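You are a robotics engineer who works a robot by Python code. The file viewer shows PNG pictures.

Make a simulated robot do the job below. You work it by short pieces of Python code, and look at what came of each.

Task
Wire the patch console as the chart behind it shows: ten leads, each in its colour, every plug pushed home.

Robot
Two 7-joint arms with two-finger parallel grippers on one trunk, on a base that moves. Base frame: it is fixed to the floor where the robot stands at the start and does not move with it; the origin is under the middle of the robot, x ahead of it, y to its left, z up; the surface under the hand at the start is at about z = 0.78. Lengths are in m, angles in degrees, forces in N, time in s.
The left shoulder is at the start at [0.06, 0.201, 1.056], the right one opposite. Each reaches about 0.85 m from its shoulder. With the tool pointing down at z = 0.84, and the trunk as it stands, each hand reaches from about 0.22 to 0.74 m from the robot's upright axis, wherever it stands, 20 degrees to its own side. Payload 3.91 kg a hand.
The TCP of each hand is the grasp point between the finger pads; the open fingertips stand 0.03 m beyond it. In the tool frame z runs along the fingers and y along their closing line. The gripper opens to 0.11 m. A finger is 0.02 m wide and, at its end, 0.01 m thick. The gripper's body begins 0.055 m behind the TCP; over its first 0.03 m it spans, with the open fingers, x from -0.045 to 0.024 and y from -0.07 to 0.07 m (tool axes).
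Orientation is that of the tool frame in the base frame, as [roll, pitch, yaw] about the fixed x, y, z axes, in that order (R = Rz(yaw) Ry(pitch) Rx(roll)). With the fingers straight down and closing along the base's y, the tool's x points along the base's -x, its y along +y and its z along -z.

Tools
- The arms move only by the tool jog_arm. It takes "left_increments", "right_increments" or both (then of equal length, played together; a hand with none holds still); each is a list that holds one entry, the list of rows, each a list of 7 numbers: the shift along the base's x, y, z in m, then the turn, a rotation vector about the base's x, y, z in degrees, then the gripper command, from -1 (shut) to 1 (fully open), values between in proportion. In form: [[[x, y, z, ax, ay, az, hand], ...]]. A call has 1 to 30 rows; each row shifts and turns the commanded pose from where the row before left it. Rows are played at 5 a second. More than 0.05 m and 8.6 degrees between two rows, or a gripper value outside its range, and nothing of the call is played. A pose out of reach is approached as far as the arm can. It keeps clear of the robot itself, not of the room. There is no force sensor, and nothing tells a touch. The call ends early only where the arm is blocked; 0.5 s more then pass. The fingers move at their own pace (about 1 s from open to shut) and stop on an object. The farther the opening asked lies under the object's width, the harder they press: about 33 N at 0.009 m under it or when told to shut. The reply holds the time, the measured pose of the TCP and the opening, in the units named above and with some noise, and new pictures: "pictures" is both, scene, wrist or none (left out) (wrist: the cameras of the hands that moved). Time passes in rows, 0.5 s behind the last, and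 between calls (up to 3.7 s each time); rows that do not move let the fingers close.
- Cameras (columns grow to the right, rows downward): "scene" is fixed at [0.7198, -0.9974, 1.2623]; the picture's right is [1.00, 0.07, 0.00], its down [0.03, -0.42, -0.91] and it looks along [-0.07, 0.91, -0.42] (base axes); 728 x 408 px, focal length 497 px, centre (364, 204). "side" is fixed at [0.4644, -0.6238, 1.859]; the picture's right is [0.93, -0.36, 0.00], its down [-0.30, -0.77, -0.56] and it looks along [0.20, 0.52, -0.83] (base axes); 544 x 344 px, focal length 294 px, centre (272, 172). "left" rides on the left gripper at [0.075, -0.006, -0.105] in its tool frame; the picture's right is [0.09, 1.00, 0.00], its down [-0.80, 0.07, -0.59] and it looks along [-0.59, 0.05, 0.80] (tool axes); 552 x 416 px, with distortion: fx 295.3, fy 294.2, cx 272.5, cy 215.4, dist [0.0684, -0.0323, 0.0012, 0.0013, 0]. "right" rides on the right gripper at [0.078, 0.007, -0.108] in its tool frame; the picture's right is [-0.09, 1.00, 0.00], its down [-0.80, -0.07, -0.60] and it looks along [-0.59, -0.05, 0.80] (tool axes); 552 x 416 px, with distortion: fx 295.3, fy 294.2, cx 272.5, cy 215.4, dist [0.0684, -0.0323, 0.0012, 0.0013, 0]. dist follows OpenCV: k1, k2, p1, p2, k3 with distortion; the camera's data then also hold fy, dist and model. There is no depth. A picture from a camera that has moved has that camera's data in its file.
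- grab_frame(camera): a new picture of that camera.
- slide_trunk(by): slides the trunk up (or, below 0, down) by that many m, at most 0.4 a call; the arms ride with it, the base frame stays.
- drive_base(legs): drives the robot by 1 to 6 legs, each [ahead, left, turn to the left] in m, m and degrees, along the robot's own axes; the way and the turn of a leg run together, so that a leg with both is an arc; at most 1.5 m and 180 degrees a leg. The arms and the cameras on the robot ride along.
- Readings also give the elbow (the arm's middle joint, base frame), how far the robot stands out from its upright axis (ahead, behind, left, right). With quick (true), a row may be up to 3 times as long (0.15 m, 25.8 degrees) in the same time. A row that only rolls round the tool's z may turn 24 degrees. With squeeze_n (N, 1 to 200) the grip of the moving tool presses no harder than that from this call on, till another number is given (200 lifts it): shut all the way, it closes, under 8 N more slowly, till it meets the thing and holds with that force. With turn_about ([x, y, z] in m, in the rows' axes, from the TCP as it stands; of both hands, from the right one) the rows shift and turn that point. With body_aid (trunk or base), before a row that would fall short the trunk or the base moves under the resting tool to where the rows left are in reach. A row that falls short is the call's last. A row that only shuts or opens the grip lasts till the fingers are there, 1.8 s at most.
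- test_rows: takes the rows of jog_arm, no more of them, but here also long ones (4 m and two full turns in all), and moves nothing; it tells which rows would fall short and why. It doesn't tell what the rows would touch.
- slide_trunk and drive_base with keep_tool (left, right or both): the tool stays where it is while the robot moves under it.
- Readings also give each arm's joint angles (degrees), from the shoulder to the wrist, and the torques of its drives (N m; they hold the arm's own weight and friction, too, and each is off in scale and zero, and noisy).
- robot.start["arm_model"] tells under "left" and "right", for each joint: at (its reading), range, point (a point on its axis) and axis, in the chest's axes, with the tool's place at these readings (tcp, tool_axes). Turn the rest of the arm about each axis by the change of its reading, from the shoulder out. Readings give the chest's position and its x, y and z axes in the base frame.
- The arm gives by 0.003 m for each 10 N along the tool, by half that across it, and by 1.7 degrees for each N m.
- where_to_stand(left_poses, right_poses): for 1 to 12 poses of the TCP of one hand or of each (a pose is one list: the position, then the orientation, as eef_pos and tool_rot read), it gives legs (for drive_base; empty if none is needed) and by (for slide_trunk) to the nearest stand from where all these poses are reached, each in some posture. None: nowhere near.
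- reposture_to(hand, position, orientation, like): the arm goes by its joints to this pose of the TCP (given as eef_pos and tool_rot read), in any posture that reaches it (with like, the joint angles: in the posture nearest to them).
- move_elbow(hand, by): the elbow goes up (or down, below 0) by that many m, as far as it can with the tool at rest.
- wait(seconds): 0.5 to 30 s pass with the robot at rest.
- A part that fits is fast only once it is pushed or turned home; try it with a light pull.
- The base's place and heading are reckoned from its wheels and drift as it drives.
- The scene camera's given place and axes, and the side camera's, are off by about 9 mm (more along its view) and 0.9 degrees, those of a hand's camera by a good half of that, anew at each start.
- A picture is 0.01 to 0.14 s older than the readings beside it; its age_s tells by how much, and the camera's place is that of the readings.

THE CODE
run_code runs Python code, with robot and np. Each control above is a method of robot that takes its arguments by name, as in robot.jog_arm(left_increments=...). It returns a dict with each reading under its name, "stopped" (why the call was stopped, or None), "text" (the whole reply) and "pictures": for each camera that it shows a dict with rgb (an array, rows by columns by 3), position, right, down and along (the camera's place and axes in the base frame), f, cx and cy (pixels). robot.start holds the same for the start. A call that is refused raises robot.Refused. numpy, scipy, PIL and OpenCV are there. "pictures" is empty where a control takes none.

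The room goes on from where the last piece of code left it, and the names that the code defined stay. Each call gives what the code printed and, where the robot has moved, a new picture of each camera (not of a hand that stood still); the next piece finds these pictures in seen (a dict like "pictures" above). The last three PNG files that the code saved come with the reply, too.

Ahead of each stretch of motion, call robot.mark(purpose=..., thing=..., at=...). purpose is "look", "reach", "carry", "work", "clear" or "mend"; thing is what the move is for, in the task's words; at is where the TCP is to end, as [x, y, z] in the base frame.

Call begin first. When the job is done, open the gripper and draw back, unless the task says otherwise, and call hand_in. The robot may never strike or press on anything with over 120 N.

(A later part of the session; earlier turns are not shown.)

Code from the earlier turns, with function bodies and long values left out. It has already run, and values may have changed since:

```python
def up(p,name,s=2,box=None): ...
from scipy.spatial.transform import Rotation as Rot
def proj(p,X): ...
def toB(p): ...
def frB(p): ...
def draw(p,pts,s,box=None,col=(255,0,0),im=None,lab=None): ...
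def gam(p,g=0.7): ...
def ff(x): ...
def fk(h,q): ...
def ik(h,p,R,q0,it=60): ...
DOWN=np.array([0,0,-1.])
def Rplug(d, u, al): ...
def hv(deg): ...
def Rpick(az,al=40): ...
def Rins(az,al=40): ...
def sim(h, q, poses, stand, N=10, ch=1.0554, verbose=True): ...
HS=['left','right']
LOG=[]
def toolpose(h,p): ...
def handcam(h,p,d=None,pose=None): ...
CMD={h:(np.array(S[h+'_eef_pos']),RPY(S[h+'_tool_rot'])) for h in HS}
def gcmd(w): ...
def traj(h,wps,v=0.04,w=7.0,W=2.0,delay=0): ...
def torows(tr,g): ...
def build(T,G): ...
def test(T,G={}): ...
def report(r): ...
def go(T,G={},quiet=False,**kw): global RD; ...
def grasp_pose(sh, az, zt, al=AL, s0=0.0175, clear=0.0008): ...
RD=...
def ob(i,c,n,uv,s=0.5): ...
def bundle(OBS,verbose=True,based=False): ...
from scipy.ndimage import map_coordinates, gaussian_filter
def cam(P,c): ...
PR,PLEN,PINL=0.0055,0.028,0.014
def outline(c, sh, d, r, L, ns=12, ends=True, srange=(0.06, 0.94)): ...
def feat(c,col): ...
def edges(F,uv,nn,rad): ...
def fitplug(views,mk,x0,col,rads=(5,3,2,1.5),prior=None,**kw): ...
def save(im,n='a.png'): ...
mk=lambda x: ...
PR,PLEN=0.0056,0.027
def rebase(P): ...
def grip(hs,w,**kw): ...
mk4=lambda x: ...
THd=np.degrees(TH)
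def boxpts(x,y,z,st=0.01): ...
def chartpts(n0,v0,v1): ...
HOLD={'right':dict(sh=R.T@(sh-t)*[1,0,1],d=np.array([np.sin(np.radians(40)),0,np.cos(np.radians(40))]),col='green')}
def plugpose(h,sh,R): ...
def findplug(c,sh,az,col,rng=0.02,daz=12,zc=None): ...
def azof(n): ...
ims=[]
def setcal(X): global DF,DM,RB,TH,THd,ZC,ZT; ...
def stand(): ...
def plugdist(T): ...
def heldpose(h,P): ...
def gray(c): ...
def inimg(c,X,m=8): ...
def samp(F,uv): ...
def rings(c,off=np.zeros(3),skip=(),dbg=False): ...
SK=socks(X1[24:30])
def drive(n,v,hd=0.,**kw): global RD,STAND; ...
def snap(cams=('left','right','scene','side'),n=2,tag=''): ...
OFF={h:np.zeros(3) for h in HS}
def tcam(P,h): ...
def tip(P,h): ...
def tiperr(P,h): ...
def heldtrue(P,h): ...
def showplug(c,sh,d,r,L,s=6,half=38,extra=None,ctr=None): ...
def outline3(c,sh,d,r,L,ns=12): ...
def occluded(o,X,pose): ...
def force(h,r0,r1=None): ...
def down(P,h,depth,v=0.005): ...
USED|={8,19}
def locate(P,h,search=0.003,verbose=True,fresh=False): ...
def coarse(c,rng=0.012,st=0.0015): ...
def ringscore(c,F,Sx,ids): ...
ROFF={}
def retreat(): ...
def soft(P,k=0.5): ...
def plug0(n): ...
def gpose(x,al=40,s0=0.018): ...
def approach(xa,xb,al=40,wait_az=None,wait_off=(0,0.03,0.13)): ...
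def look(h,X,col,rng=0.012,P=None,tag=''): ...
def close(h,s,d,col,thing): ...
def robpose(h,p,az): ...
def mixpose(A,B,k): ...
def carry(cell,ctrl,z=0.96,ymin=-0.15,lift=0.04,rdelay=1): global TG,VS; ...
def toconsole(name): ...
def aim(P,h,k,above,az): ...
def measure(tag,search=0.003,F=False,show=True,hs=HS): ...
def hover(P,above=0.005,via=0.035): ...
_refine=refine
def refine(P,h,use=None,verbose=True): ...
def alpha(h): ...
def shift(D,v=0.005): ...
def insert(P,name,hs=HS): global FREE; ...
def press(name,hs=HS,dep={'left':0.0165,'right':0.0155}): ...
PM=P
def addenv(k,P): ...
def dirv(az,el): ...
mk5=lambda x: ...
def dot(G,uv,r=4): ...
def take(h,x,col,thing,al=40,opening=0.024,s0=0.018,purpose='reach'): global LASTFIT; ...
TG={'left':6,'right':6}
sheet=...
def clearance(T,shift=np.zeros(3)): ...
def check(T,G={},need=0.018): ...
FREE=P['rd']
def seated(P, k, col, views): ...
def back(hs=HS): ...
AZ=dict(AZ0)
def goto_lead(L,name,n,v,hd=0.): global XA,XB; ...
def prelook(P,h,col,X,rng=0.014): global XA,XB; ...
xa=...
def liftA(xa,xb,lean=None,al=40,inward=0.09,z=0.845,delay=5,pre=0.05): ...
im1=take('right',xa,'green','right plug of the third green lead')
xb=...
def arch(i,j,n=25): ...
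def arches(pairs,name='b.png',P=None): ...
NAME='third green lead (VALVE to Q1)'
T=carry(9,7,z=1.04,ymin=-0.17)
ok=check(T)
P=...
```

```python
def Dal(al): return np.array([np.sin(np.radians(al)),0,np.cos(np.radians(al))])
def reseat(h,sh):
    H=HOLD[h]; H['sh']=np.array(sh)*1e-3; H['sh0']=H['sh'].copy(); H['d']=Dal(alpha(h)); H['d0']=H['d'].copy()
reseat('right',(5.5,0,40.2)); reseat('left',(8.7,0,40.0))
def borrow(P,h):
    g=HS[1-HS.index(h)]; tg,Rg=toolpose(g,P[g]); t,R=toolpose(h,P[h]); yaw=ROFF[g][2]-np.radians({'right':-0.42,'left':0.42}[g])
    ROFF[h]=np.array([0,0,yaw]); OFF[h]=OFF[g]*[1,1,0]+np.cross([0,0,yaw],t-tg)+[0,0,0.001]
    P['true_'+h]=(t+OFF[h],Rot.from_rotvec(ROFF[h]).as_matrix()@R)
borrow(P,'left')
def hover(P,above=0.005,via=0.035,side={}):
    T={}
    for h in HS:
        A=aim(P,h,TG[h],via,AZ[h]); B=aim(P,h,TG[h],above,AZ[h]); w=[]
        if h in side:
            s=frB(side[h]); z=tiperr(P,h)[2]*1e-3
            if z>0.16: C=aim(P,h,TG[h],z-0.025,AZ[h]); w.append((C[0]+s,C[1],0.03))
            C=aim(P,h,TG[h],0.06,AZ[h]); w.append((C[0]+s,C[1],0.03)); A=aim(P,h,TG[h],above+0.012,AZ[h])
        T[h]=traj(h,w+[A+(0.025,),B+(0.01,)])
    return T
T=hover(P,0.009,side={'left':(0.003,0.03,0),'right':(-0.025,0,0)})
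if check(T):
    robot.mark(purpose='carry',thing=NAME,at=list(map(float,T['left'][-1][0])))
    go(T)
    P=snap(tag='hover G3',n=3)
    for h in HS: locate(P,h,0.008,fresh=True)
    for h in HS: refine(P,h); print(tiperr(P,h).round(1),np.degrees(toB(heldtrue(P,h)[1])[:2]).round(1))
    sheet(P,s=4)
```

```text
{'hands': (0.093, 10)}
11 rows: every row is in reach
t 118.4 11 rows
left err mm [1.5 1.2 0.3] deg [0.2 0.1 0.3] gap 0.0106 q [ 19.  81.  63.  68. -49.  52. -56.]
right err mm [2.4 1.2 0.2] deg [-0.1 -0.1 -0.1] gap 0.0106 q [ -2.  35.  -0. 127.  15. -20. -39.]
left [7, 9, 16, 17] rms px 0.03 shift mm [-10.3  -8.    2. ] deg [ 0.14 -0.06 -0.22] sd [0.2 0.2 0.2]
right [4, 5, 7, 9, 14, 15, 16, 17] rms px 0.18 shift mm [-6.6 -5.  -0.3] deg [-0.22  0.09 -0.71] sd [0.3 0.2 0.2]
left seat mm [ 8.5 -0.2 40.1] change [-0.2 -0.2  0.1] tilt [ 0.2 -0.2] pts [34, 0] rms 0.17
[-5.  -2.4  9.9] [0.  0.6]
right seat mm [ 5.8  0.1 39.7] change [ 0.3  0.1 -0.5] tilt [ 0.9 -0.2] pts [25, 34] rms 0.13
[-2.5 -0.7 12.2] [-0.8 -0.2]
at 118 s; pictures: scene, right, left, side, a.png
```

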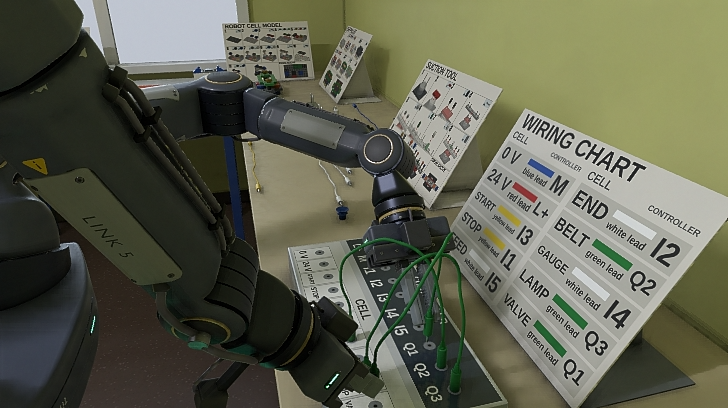

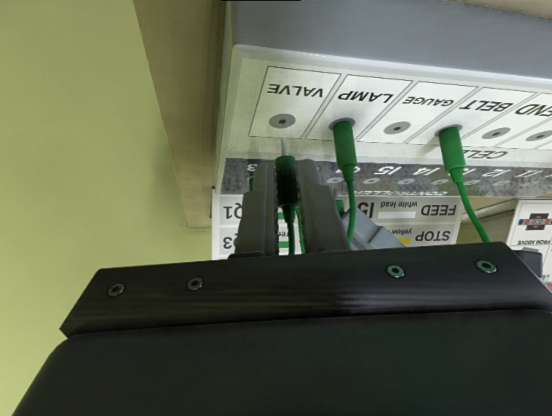

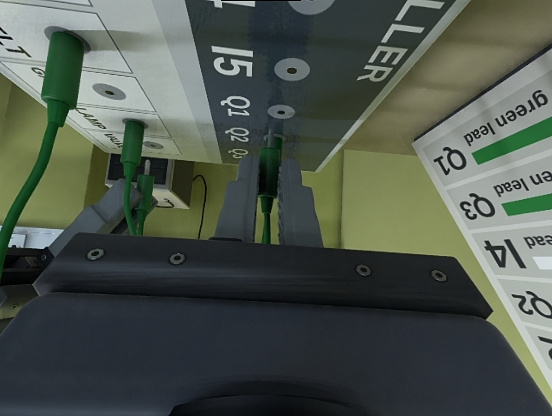

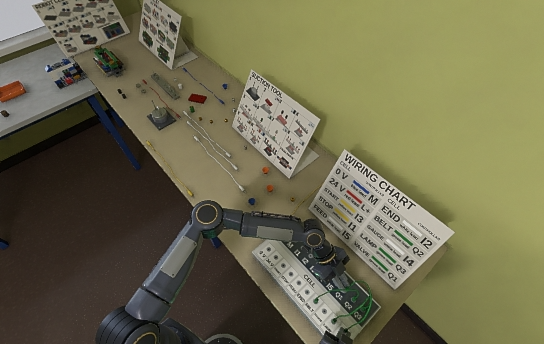

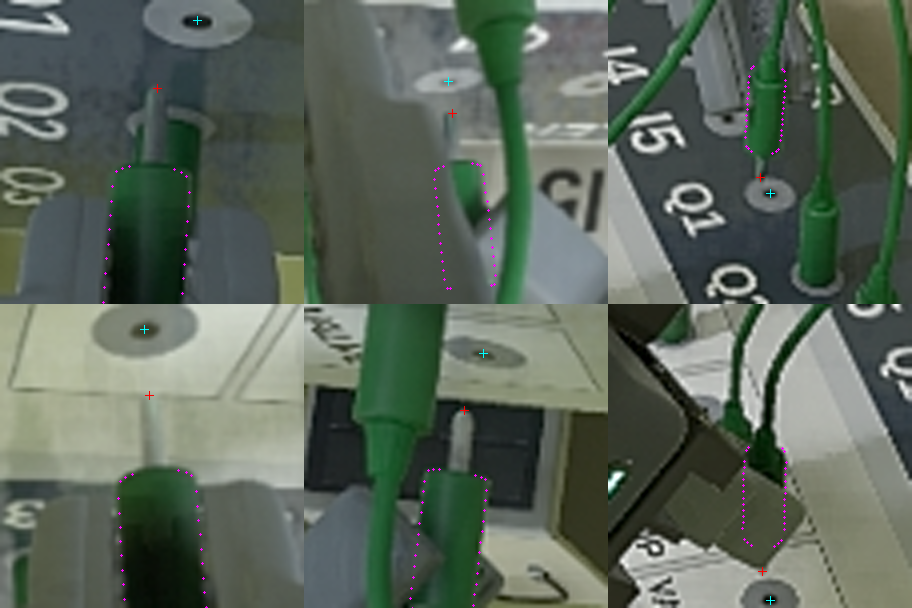

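```python
reseat('left',(8.2,-0.1,40.7)); refine(P,'left')
def correct(P,above=0.003,hs=HS):
    T={h:traj(h,[aim(P,h,TG[h],above,AZ[h])+(0.005,)]) for h in hs}
    go(T,quiet=True); return measure('mouth',hs=hs)
P=correct(P)
```

```text
left seat mm [ 8.1 -0.3 40.8] change [-0.1 -0.2  0.1] tilt [ 0.  -0.1] pts [34, 0] rms 0.15
left [7, 9, 15, 16, 17] rms px 0.07 shift mm [-7.6 -8.5  1.9] deg [ 0.14 -0.01 -0.22] sd [0.1 0.2 0.1]
right [4, 5, 7, 9, 15, 16] rms px 0.19 shift mm [-6.5 -4.2 -0.2] deg [-0.29  0.03 -0.77] sd [0.3 0.2 0.2]
left seat mm [ 8.8 -0.5 40.3] change [ 0.7 -0.2 -0.5] tilt [-0.4  0.2] pts [34, 0] rms 0.23
    left tip err [0.3 0.1 2.8] tilt deg [ 0.1 -0.5] 
right seat mm [ 5.9  0.  39.8] change [ 0.2 -0.1  0.1] tilt [ 0.6 -0.2] pts [25, 34] rms 0.12
    right tip err [-0.5 -0.1  2.8] tilt deg [-0.9  0.1]
at 120 s; pictures: scene, right, left, side, a.png
```

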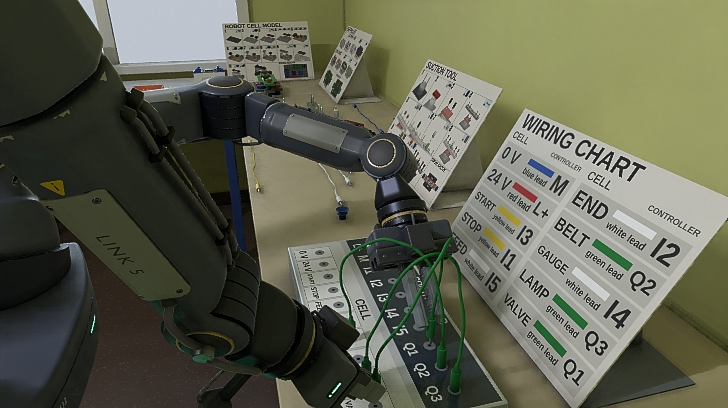

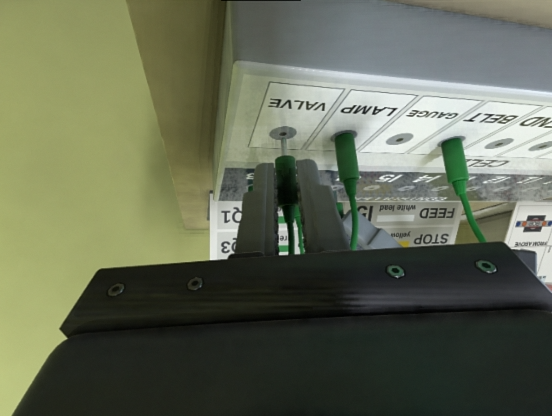

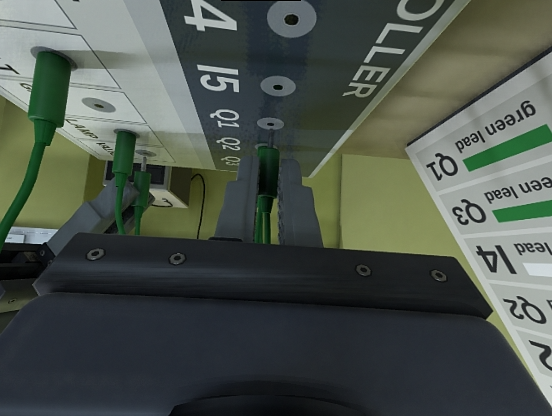

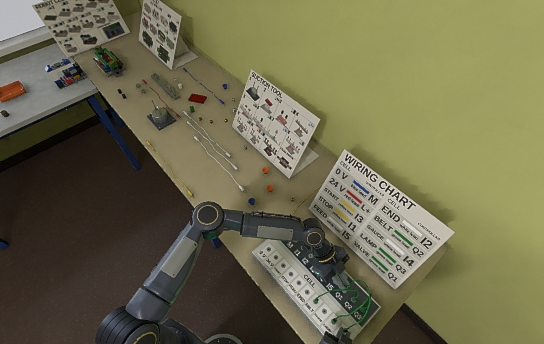

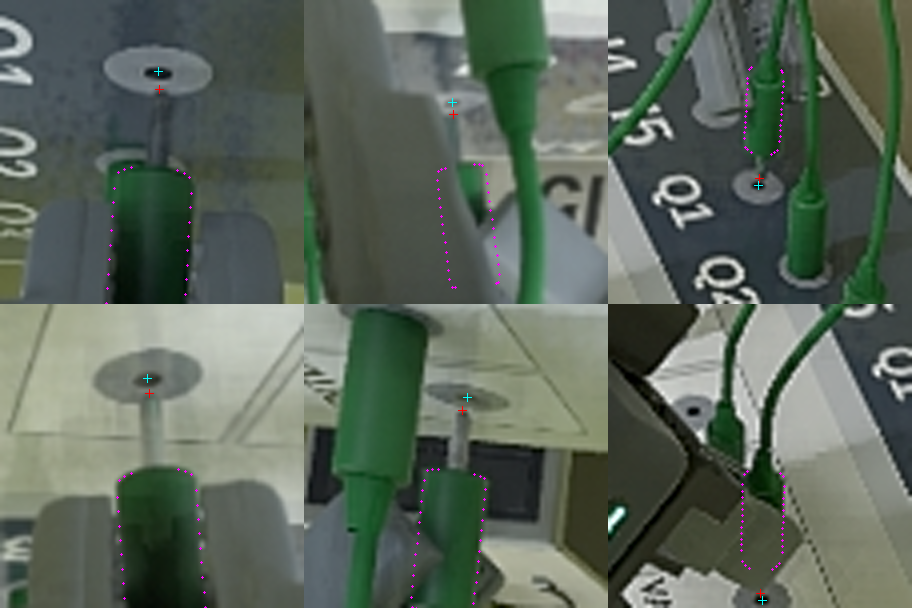

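```python
reseat('left',(8.2,-0.1,40.7)); FROZEN={'left'}
def refine(P,h,use=None,verbose=True):
    if h in FROZEN: return
    _refine(P,h,use,verbose); H=HOLD[h]
    if all(len(P.get('rings_'+g,()))>=3 for g in HS):
        g=HS[1-HS.index(h)]
        if inimg(tcam(P,g),heldtrue(P,h)[0],15)[0]: H['sh0']=H['sh'].copy(); H['d0']=H['d'].copy()
print(tiperr(P,'left'))
def measure(tag,search=0.003,F=False,show=True,hs=HS,quiet=False):
    P=snap(('left','right','scene'),tag=tag,n=3)
    for h in HS: locate(P,h,search,verbose=not quiet)
    for h in hs:
        refine(P,h,verbose=not quiet); print('   ',tag[:8],h,len(P['rings_'+h]),'rings, tip err',tiperr(P,h).round(1),'tilt deg',np.degrees(toB(heldtrue(P,h)[1])[:2]).round(1),*(('F',force(h,FREE)) if F else ()))
    if show: sheet(P,s=4)
    return P
def insert(P,name,hs=HS):
    global FREE
    FREE=P['rd']; T={}
    for h in hs:
        e=tip(P,h)-SK[TG[h]]; p,R=CMD[h]; assert np.hypot(*e[:2])<0.0025
        T[h]=traj(h,[(p-[e[0],e[1],max(e[2]-0.0025,0.001)],R,0.002),(p-[e[0],e[1],e[2]+0.006],R,0.004)],W=1)
    robot.mark(purpose='work',thing='push home the '+name,at=list(map(float,T[hs[0]][-1][0]-[0,0,0.008])))
    go(T,quiet=True); USED.update(TG[h] for h in hs)
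    P=measure('entered '+name,F=True,show=False,hs=hs,quiet=True)
    if any(tiperr(P,h)[2]>-3.0 or np.hypot(*tiperr(P,h)[:2])>1.6 for h in hs): sheet(P,s=5); raise RuntimeError('not entered')
    return press(P,name,hs)
def press(Pe,name,hs=HS):
    over={'left':0.0085,'right':0.0072}
    shift({h:-(0.0136+tiperr(Pe,h)[2]*1e-3+over[h]) for h in hs})
    P=measure('home '+name,F=True,show=False,hs=hs,quiet=True)
    if any(tiperr(P,h)[2]>-13.0 for h in hs): sheet(P,s=5); raise RuntimeError('not home')
    return pull(P,name,{h:over[h]+{'left':0.0024,'right':0.0016}[h] for h in hs})
def pull(P,name,D):
    hs=list(D)
    robot.mark(purpose='work',thing='light pull on the '+name,at=list(map(float,CMD[hs[0]][0]+[0,0,0.01])))
    shift(D)
    P2=measure('pull '+name,F=True,show=True,hs=hs,quiet=True)
    if any(tiperr(P2,h)[2]>min(-12.8,tiperr(P,h)[2]+0.8) for h in hs): raise RuntimeError('came up')
    return P2
def release(name,col,hs=HS):
    robot.mark(purpose='clear',thing='let go of the '+name,at=list(map(float,CMD[hs[0]][0]+hv(AZ[hs[0]]+THd)*0.10+[0,0,0.08])))
    shift({h:{'left':-0.003,'right':-0.0022}[h] for h in hs}); print('relaxed F',[force(h,FREE) for h in hs])
    grip(list(hs),0.022,quiet=True)
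    P=snap(tag='opened '+name,n=2)
    for h in HS: locate(P,h,verbose=False)
    g=[seated(P,TG[h],col,[tcam(P,h)]) for h in hs]; print('seated gap mm',g)
    save([showplug(tcam(P,h),SK[TG[h]],DOWN,PR,PLEN,s=4) for h in hs],'b.png')
    return P,max(g)<1.2
P=insert(P,NAME)
```

```text
[ 0.7322 -0.5113  2.9546]
    entered  left 3 rings, tip err [-0.  -0.  -4.5] tilt deg [ 0.4 -0.5] F [-2.5  2.  -3.1]
    entered  right 3 rings, tip err [ 0.2  0.3 -5.8] tilt deg [-0.7  0.3] F [ 2.1 -1.1 -2. ]
    home thi left 3 rings, tip err [  0.   -0.2 -13.7] tilt deg [ 0.7 -1.1] F [ -2.2   1.6 -17.1]
    home thi right 2 rings, tip err [  0.3   0.5 -14. ] tilt deg [-0.5  0.1] F [  3.7   1.2 -17.8]
    pull thi left 3 rings, tip err [ -0.    0.1 -13.6] tilt deg [ 0.4 -0.2] F [-2.4  1.7  1.4]
    pull thi right 2 rings, tip err [ -0.    0.3 -13.7] tilt deg [-1.7 -0.1] F [-0.8 -2.5  2.9]
at 123 s; pictures: scene, right, left, side, a.png
```

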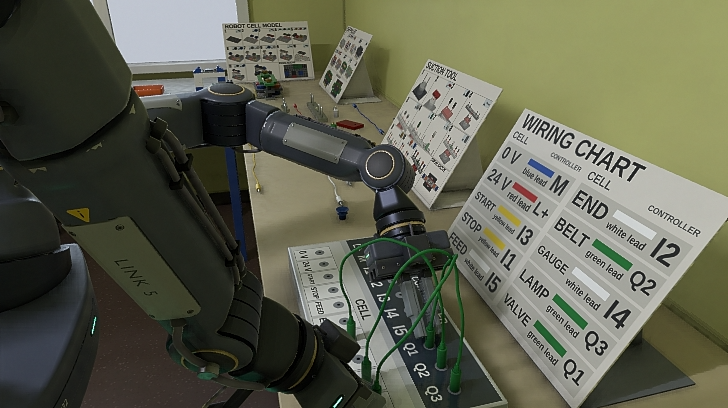

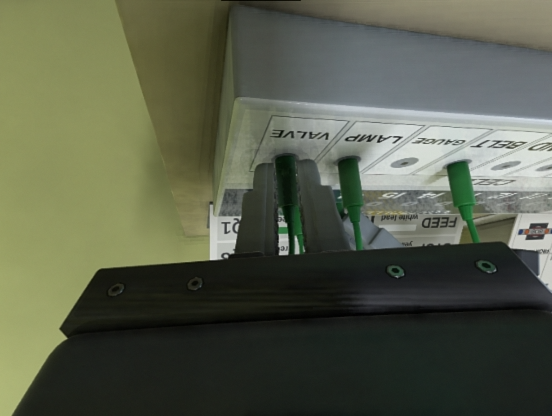

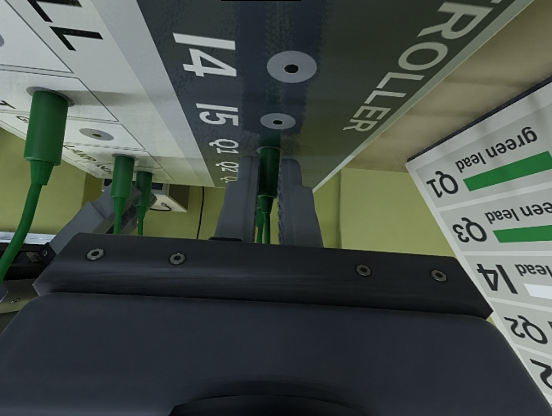

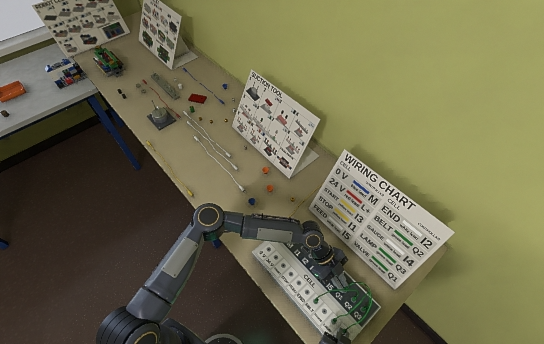

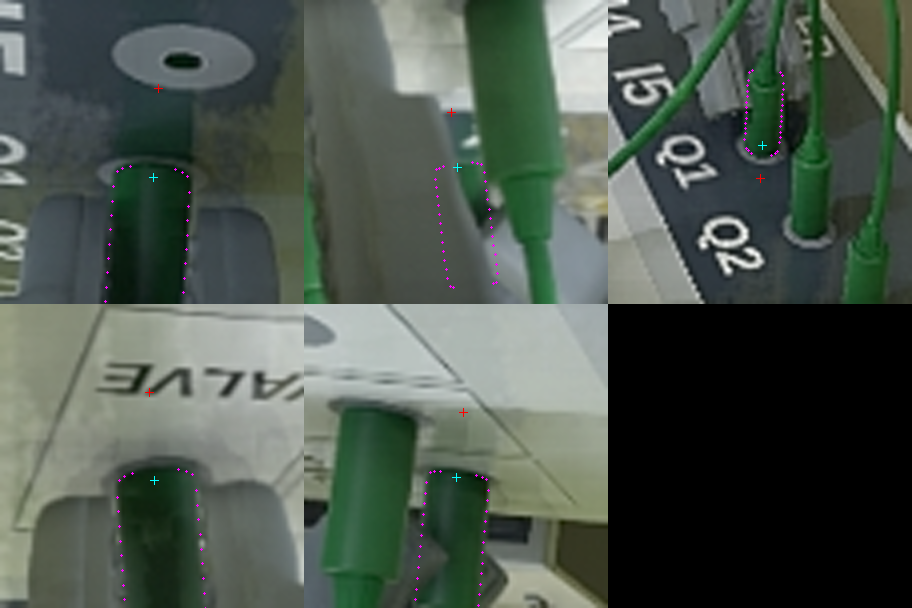

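```python
P,ok=release(NAME,'green')
if ok:
    back(); FROZEN=set()
    P=snap(tag='done G3',n=3); soft(P)
    Ph=[q for q in LOG if q['tag']=='hover G3'][-1]
    save([showplug(tcam(Ph,'left'),SK[18],DOWN,PR,PLEN,s=12,half=18,ctr=SK[18]),showplug(cam(P,'scene'),SK[18],DOWN,PR,PLEN,s=6,half=36)],'c.png')
```

```text
relaxed F [array([-4.9,  3. , -2.5]), array([-1.5, -2.3,  0.9])]
seated gap mm [np.float64(0.3), np.float64(0.4)]
t 126.8 8 rows
left err mm [2.3 1.1 0.7] deg [-0.1  0.   0.1] gap 0.0257 q [ 32.  73.  70.  70. -44.  64. -64.]
right err mm [0.3 2.3 1.8] deg [ 0.1 -0.3  0.1] gap 0.0255 q [ -2.  17.  -1. 140.  16. -16. -40.]
at 127 s; pictures: scene, right, left, side, b.png, c.png
```

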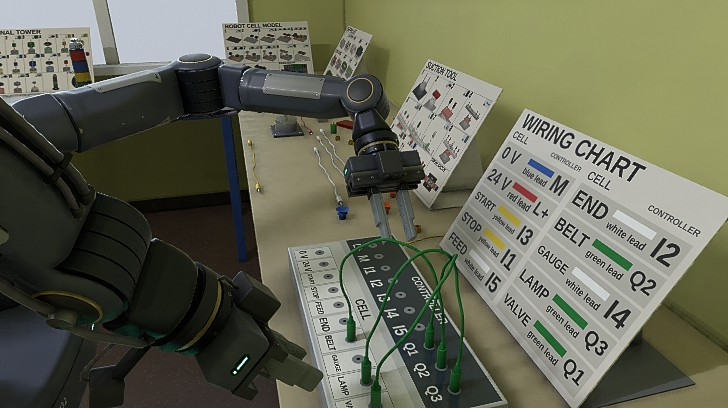

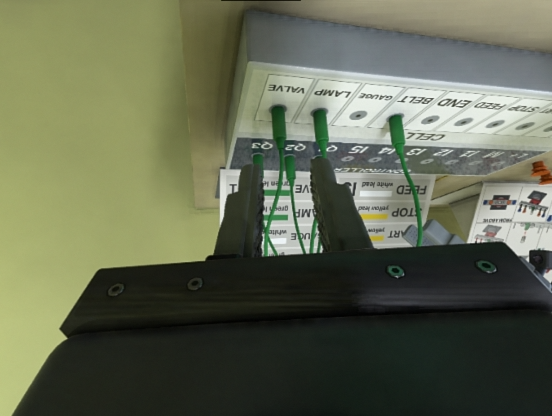

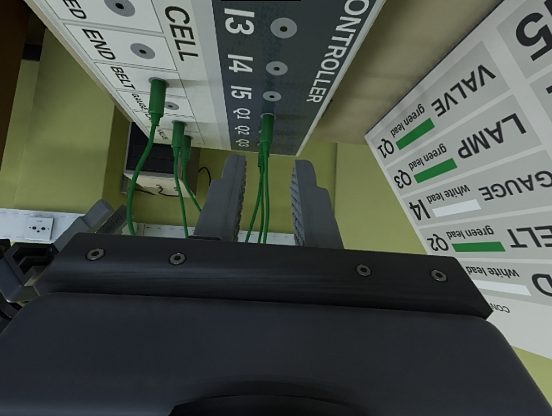

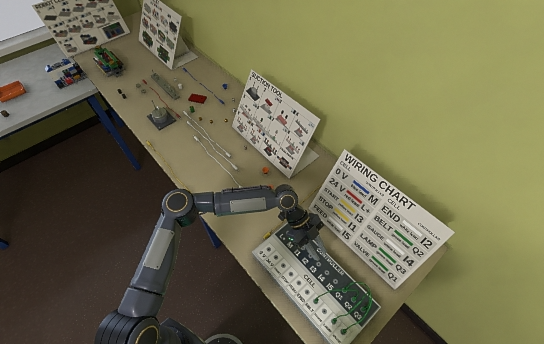

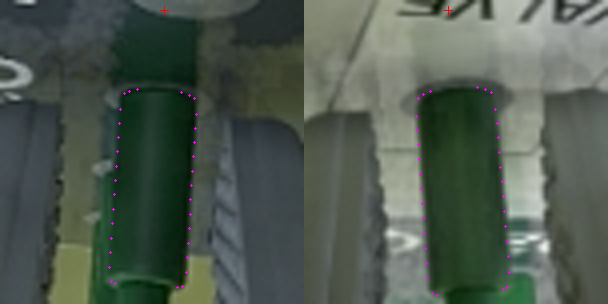

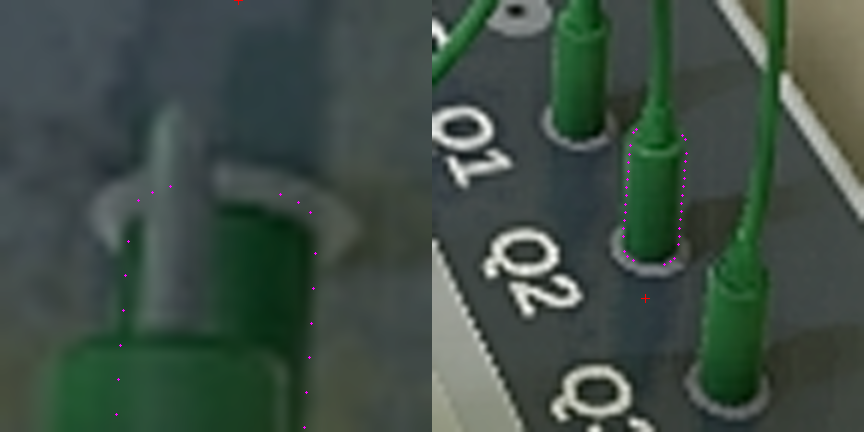

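```python
tags=[q['tag'] for q in LOG]
sel=[[q for q in LOG if q['tag'].startswith(t)][-1] for t in ['home second','pull second','done G2','done G2 mend','home third','done G3']]; sel[2]=PM
Pn=snap(('scene',),n=12,tag='still'); sel[-1]=Pn
import matplotlib; matplotlib.use('Agg'); import matplotlib.pyplot as plt
fig,ax=plt.subplots(3,1,figsize=(12,8)); ims=[]
for q in sel:
    c=cam(q,'scene')
    for a,k in zip(ax,(18,19,17)):
        zs=np.arange(-0.008,0.045,0.0002); v=0
        for dx in (-.002,0,.002):
            uv=proj(c,SK[k]+np.c_[0*zs+dx,0*zs,zs]); im=c['rgb'].astype(float); v=v+map_coordinates(im[...,0],[uv[:,1],uv[:,0]],order=3)/3
        a.plot(zs*1e3,v,label=q['tag'][:12]); a.set_title(str(k)); a.grid(True)
    ims.append(draw(gam(c),[],9,(430,335,456,378)))
ax[0].legend(); plt.tight_layout(); plt.savefig('b.png',dpi=80); save(ims)
```

```text
Traceback (most recent call last):
  File "code62", line 5, in <module>
    import matplotlib; matplotlib.use('Agg'); import matplotlib.pyplot as plt
    ^^^^^^^^^^^^^^^^^
ModuleNotFoundError: No module named 'matplotlib'
at 127 s; pictures: none, as the robot has not moved
```

```python
ims=[]
def edge_z(c,k):
    zs=np.arange(-0.011,0.036,0.0001); v=0; im=c['rgb'].astype(float)
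    for dx in (-.002,-.001,0,.001,.002):
        uv=proj(c,SK[k]+np.c_[0*zs+dx,0*zs,zs]); v=v+map_coordinates(im[...,0]+im[...,2],[uv[:,1],uv[:,0]],order=3)/5
    g=np.gradient(gaussian_filter(v,2)); m=(zs>-.0075)&(zs<0); m2=(zs>-.0105)&(zs<-.0065); m3=(zs>.017)&(zs<.027)
    return round(zs[m][g[m].argmin()]*1e3,1),round(zs[m2][g[m2].argmax()]*1e3,1),round(zs[m3][g[m3].argmax()]*1e3,1)
for q in sel:
    c=cam(q,'scene'); print(q['tag'][:14].ljust(15),[tuple(map(float,edge_z(c,k))) for k in (17,18,19)])
    ims.append(draw(gam(c),[],9,(430,335,456,378)))
save(ims)
```

```text
home second gr  [(-2.6, -10.4, 20.0), (-5.7, -7.9, 22.0), (-5.7, -8.3, 24.8)]
pull second gr  [(-4.5, -10.4, 20.5), (-5.7, -7.9, 24.0), (-5.7, -8.3, 24.9)]
done G2         [(-1.2, -7.4, 23.6), (-4.8, -7.8, 23.6), (-5.7, -8.2, 24.8)]
done G2 mend    [(-1.2, -7.4, 20.2), (-4.8, -7.7, 23.5), (-5.7, -8.3, 25.0)]
home third gre  [(-5.1, -7.6, 22.0), (-4.7, -7.7, 23.3), (-5.8, -8.2, 21.5)]
still           [(-5.4, -7.6, 21.8), (-4.7, -7.7, 23.4), (-5.8, -8.2, 21.5)]
at 127 s; pictures: a.png
```

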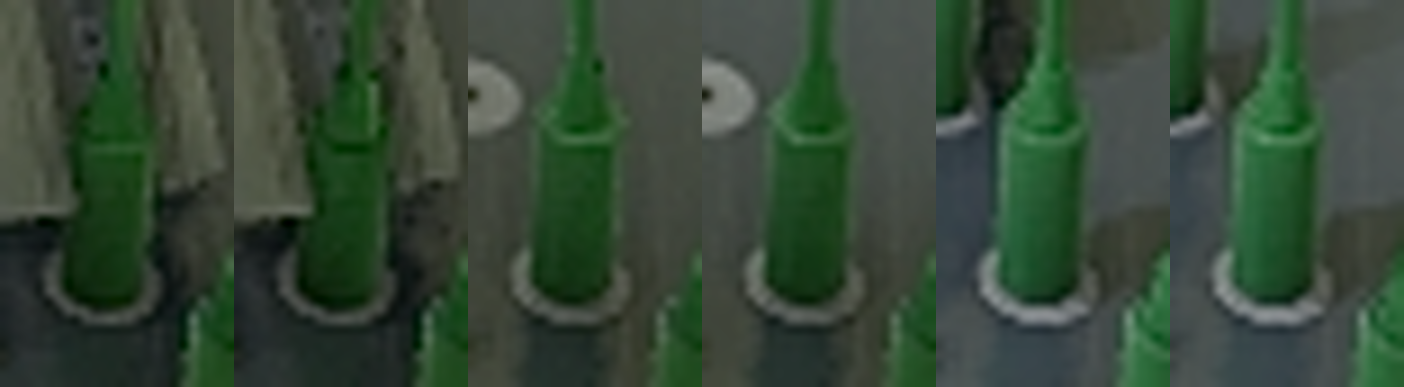

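```python
P=[q for q in LOG if q['tag']=='done G3'][-1]
for h in HS: locate(P,h,0.005)
HOLD['left']=dict(al=40,col='green'); reseat('left',(5.8,0,40.3)); TG={'left':18,'right':9}; HOLDING=['left']; AZ['left']=90
B=aim(P,'left',18,-PINL+0.0013,90); u=hv(90+THd)
T={'left':traj('left',[(B[0]+u*0.105+[0,0,0.02],B[1],0.025),(B[0]+u*0.07+[0,0,0.003],B[1],0.015)])}
if check(T):
    robot.mark(purpose='mend',thing='Q2 plug of the second green lead, not home',at=list(map(float,B[0])))
    go(T,{'left':gcmd(0.024)})
    P=snap(tag='pre Q2',n=3)
    for h in HS: locate(P,h,0.004)
    print(tiperr(P,'left')); up(gam(P['left']),'a.png',3,(130,30,400,250))
```

```text
left [5, 14, 15, 16] rms px 0.06 shift mm [-9.1 -9.3  1.5] deg [ 0.31 -0.11 -0.15] sd [0.3 0.3 0.3]
right [2, 3, 4, 5, 7, 13, 14, 15, 16] rms px 0.1 shift mm [-6.4 -4.1 -0.9] deg [-0.23  0.01 -0.65] sd [0.4 0.3 0.4]
{'hands': (0.189, 8), 'l-console': (0.048, 8)}
8 rows: every row is in reach
t 128.9 8 rows
left err mm [-0.5  0.9  0. ] deg [0.2 0.  0.1] gap 0.0235 q [ 21.  81.  62.  66. -50.  57. -60.]
right err mm [0.3 1.3 1. ] deg [ 0.  -0.1  0. ] gap 0.0255 q [ -2.  16.  -0. 140.  17. -16. -41.]
left [5, 7, 14, 15, 16] rms px 0.15 shift mm [-7.9 -8.3  1.6] deg [ 0.27 -0.11 -0.2 ] sd [0.1 0.1 0.1]
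right [2, 3, 4, 5, 7, 13, 14, 15, 16] rms px 0.1 shift mm [-6.8 -4.  -0.7] deg [-0.26 -0.01 -0.69] sd [0.4 0.3 0.4]
[ -1.6267  71.0532 -10.417 ]
at 129 s; pictures: scene, left, side, a.png
```

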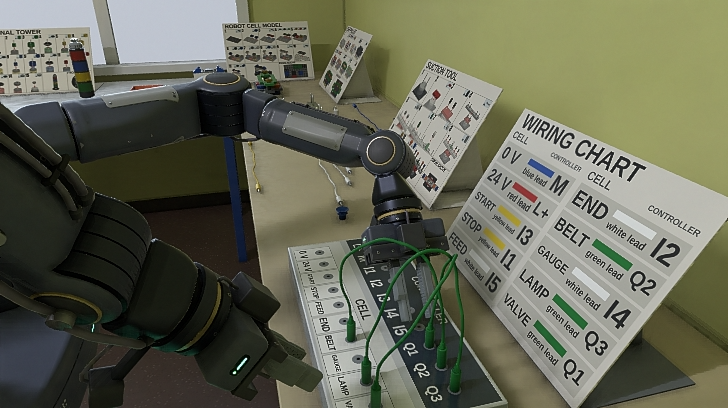

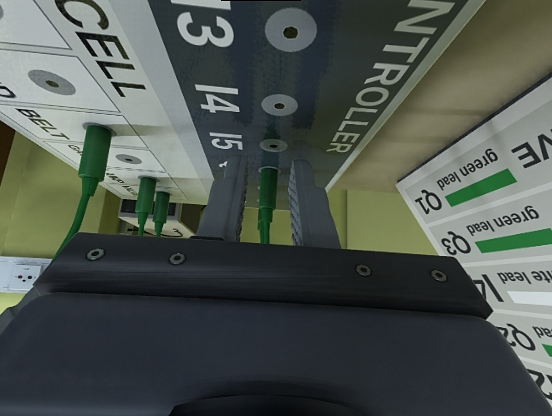

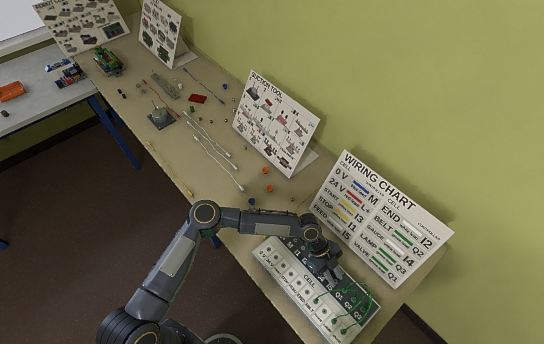

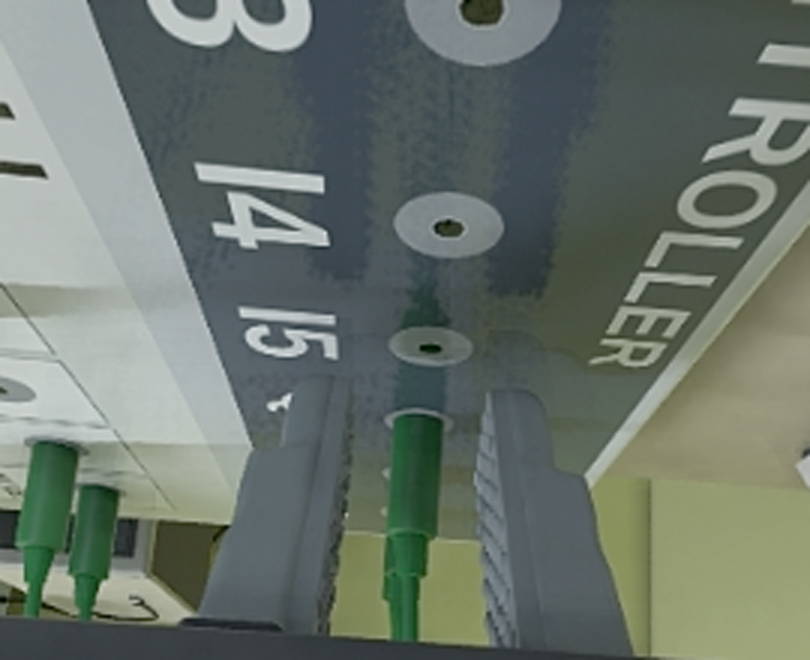

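```python
B=aim(P,'left',18,-PINL+0.0013,90)
T={'left':traj('left',[(B[0]+u*0.055+[0,0,0.002],B[1],0.012),(B[0],B[1],0.014)])}
go(T)
P=snap(tag='at Q2',n=3)
for h in HS: locate(P,h,0.004)
print(tiperr(P,'left'),force('left',LOG[-2]['rd']))
sheet(P,s=5)
save([draw(gam(P['scene']),[],4,(330,190,500,400)),draw(gam(P['side']),[],10,(300,255,385,339))],'b.png')
```

```text
t 131.0 8 rows
left err mm [-0.3 -1.1  0.4] deg [0.1 0.3 0. ] gap 0.0235 q [ 12.  84.  60.  61. -50.  54. -56.]
right err mm [0.4 1.1 1.1] deg [ 0.1 -0.1  0. ] gap 0.0255 q [ -2.  16.  -0. 140.  17. -16. -41.]
left [7, 16] rms px 0.0 shift mm [-8.  -7.3  1.4] deg [ 0.26 -0.1  -0.18] sd [0.1 0.2 0.2]
right [2, 3, 4, 5, 7, 13, 14, 15, 16] rms px 0.08 shift mm [-7.  -4.  -0.6] deg [-0.28  0.   -0.71] sd [0.4 0.3 0.3]
[ -1.0491  -0.996  -11.7129] [ 0.1 -0.   0.4]
at 131 s; pictures: scene, left, side, a.png, b.png
```

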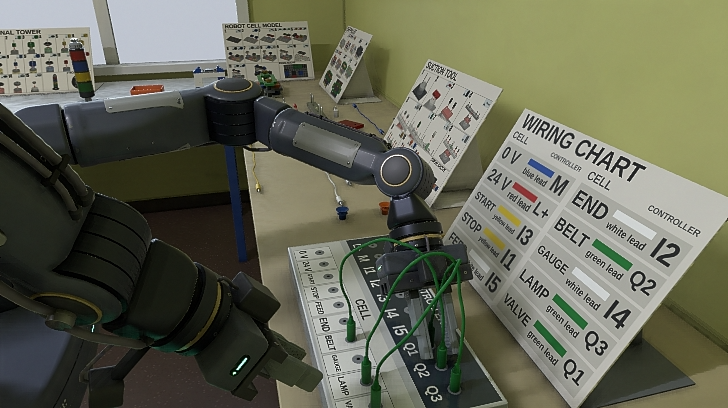

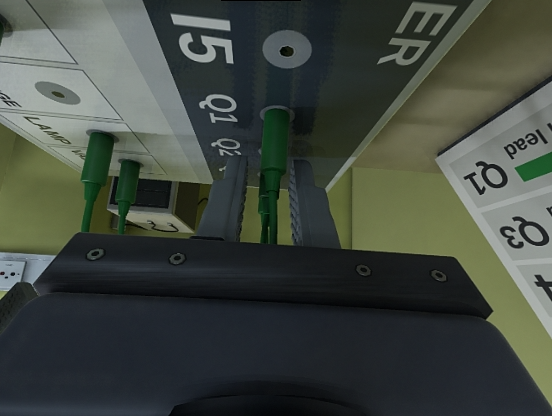

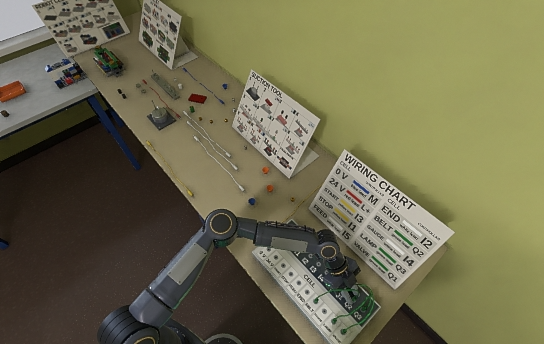

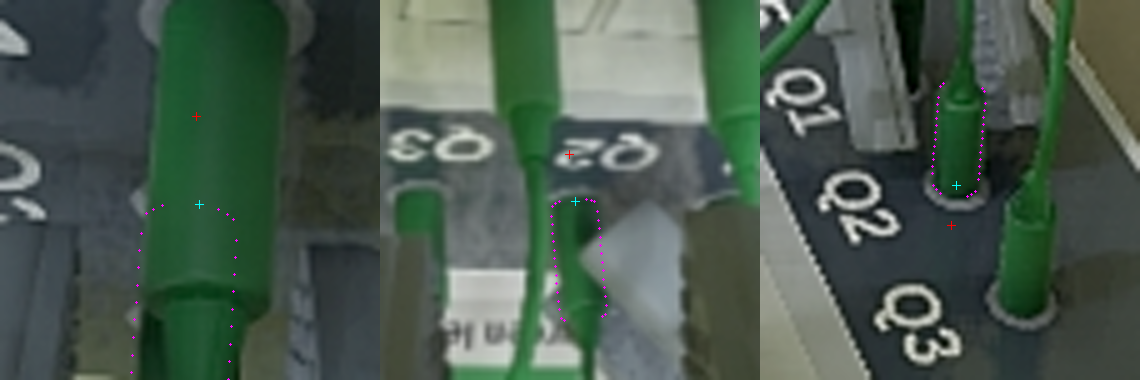

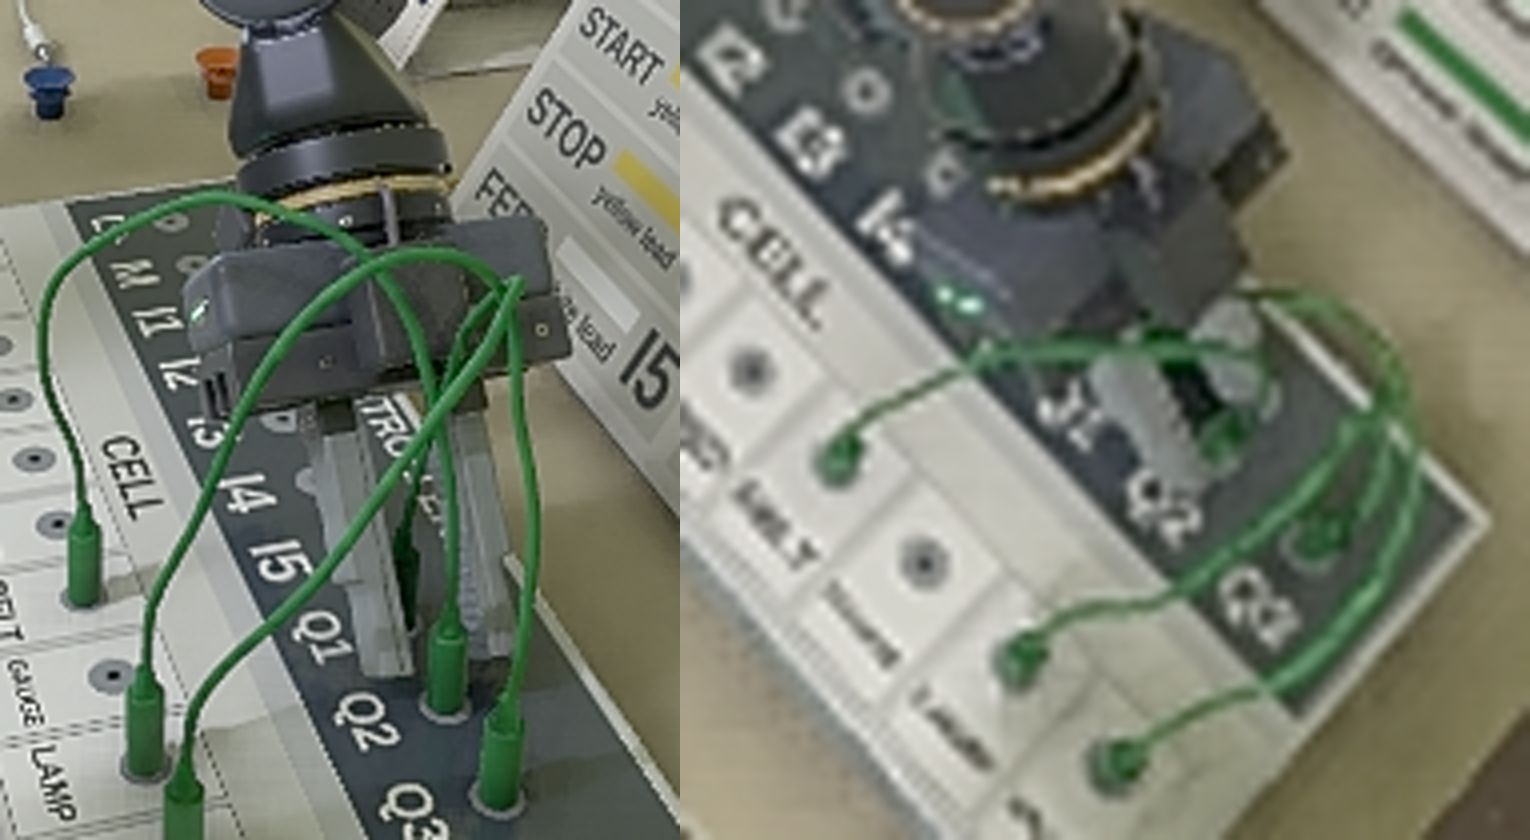

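```python
p,R=CMD['left']
go({'left':traj('left',[(p+frB([0.001,0,-0.0005]),R,0.004)],W=1)},quiet=True)
grip('left',0.0,quiet=True); print(RD['left_finger_gap'])
P=snap(('left','right','scene'),tag='gripped Q2',n=4); FREE=P['rd']
for h in HS: locate(P,h,0.003,verbose=False)
t,R=P['true_left']; reseat('left',R.T@(SK[18]+[0,0,0.0013]-t)*1e3); print(HOLD['left']['sh'],edge_z(cam(P,'scene'),18)); FROZEN={'left'}
robot.mark(purpose='mend',thing='light pull on the Q2 plug',at=list(map(float,CMD['left'][0]+[0,0,0.003])))
shift({'left':0.003})
P=measure('pull Q2',F=True,hs=['left'],quiet=True); print(edge_z(cam(P,'scene'),18))
```

```text
0.0107
[ 0.0065 -0.0002  0.0402] (np.float64(-4.7), np.float64(-7.7), np.float64(23.5))
    pull Q2 left 2 rings, tip err [ -0.1  -0.1 -12.8] tilt deg [-0.3  0. ] F [-0.1  0.2  6.1]
(np.float64(-4.7), np.float64(-7.7), np.float64(23.5))
at 133 s; pictures: scene, left, side, a.png
```

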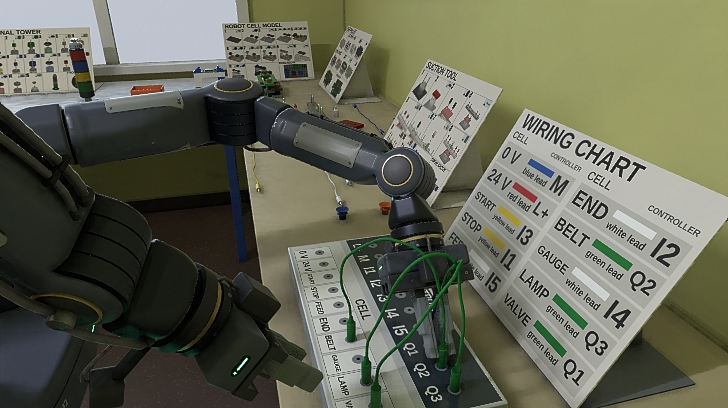

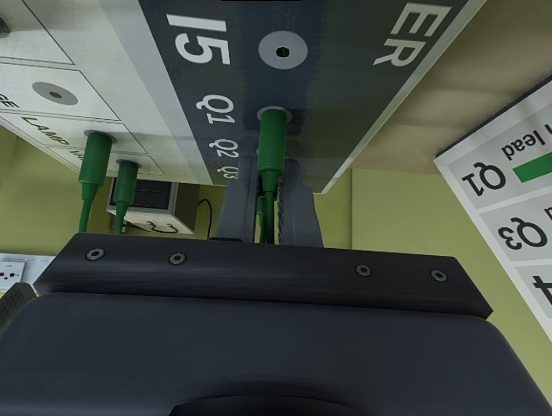

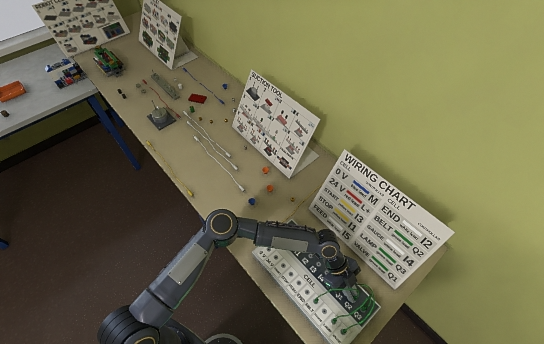

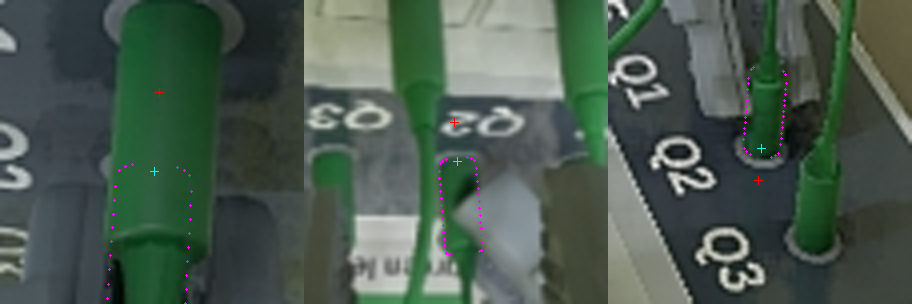

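```python
robot.mark(purpose='mend',thing='press the Q2 plug home',at=list(map(float,CMD['left'][0]-[0,0,0.004])))
shift({'left':-0.0125})
P=measure('home Q2',F=True,hs=['left'],quiet=True,show=False); print(edge_z(cam(P,'scene'),18))
if edge_z(cam(P,'scene'),18)[0]<-5.4:
    P=pull(P,'Q2 plug',{'left':0.011}); print(edge_z(cam(P,'scene'),18))
```

```text
home Q2 left 2 rings, tip err [  0.   -0.  -13.5] tilt deg [ 0.  -0.9] F [  2.8  -0.6 -11.7]
(np.float64(-5.2), np.float64(-7.9), np.float64(22.4))
at 134 s; pictures: scene, side
```

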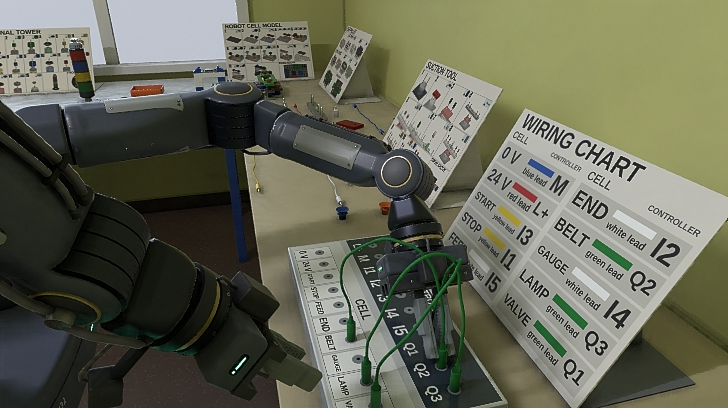

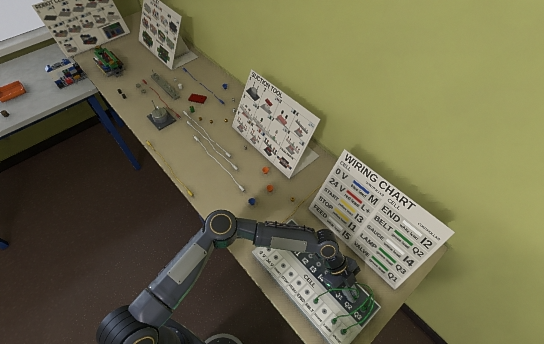

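```python
shift({'left':-0.004})
P=measure('home Q2 b',F=True,hs=['left'],quiet=True,show=False); print(edge_z(cam(P,'scene'),18))
sel=[[q for q in LOG if q['tag'].startswith(t)][-1] for t in ['home second','gripped Q2']]+[LOG[-2],P]
save([draw(gam(cam(q,'scene')),[],11,(430,335,456,378)) for q in sel])
```

```text
home Q2  left 2 rings, tip err [ -0.   -0.2 -13.8] tilt deg [-0.  -1.1] F [  3.8  -1.8 -17.7]
(np.float64(-5.2), np.float64(-7.9), np.float64(23.0))
at 135 s; pictures: scene, side, a.png
```

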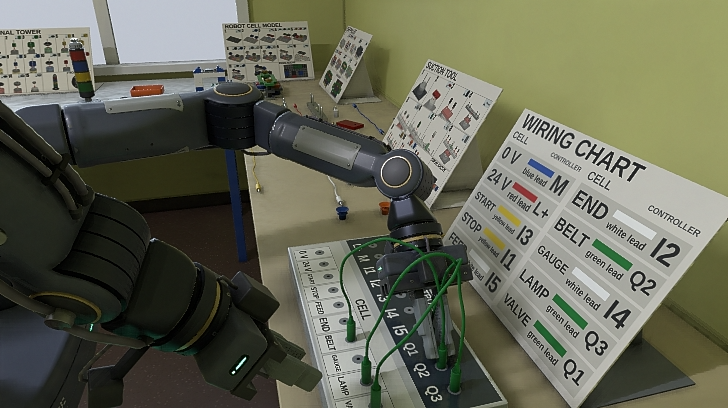

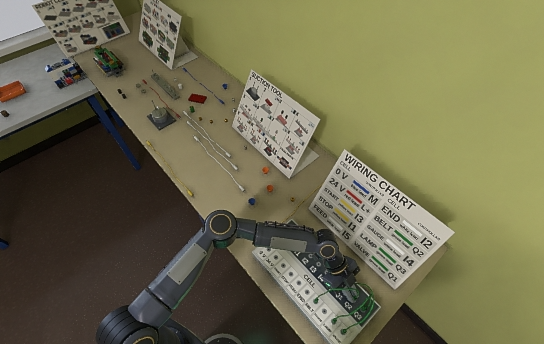

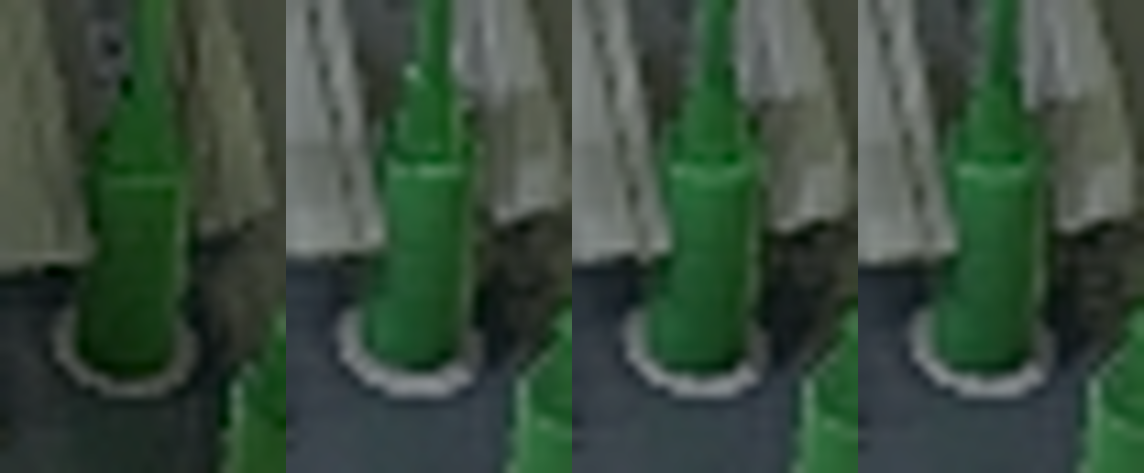

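```python
robot.mark(purpose='mend',thing='light pull on the Q2 plug',at=list(map(float,CMD['left'][0]+[0,0,0.015])))
shift({'left':0.0152})
P=measure('pull Q2 b',F=True,hs=['left'],quiet=True,show=False); print(edge_z(cam(P,'scene'),18))
sel=[[q for q in LOG if q['tag'].startswith(t)][-1] for t in ['pull second','gripped Q2','home Q2 b']]+[P]
save([draw(gam(cam(q,'scene')),[],11,(430,335,456,378)) for q in sel])
save([showplug(tcam(q,'right'),SK[18],DOWN,PR,PLEN,s=9,half=20) for q in sel[1:]],'b.png')
```

```text
pull Q2  left 2 rings, tip err [ -0.1  -0.2 -13.8] tilt deg [-0.2  0. ] F [0.5 0.9 6.1]
(np.float64(-5.7), np.float64(-7.9), np.float64(22.0))
at 136 s; pictures: scene, side, a.png, b.png
```

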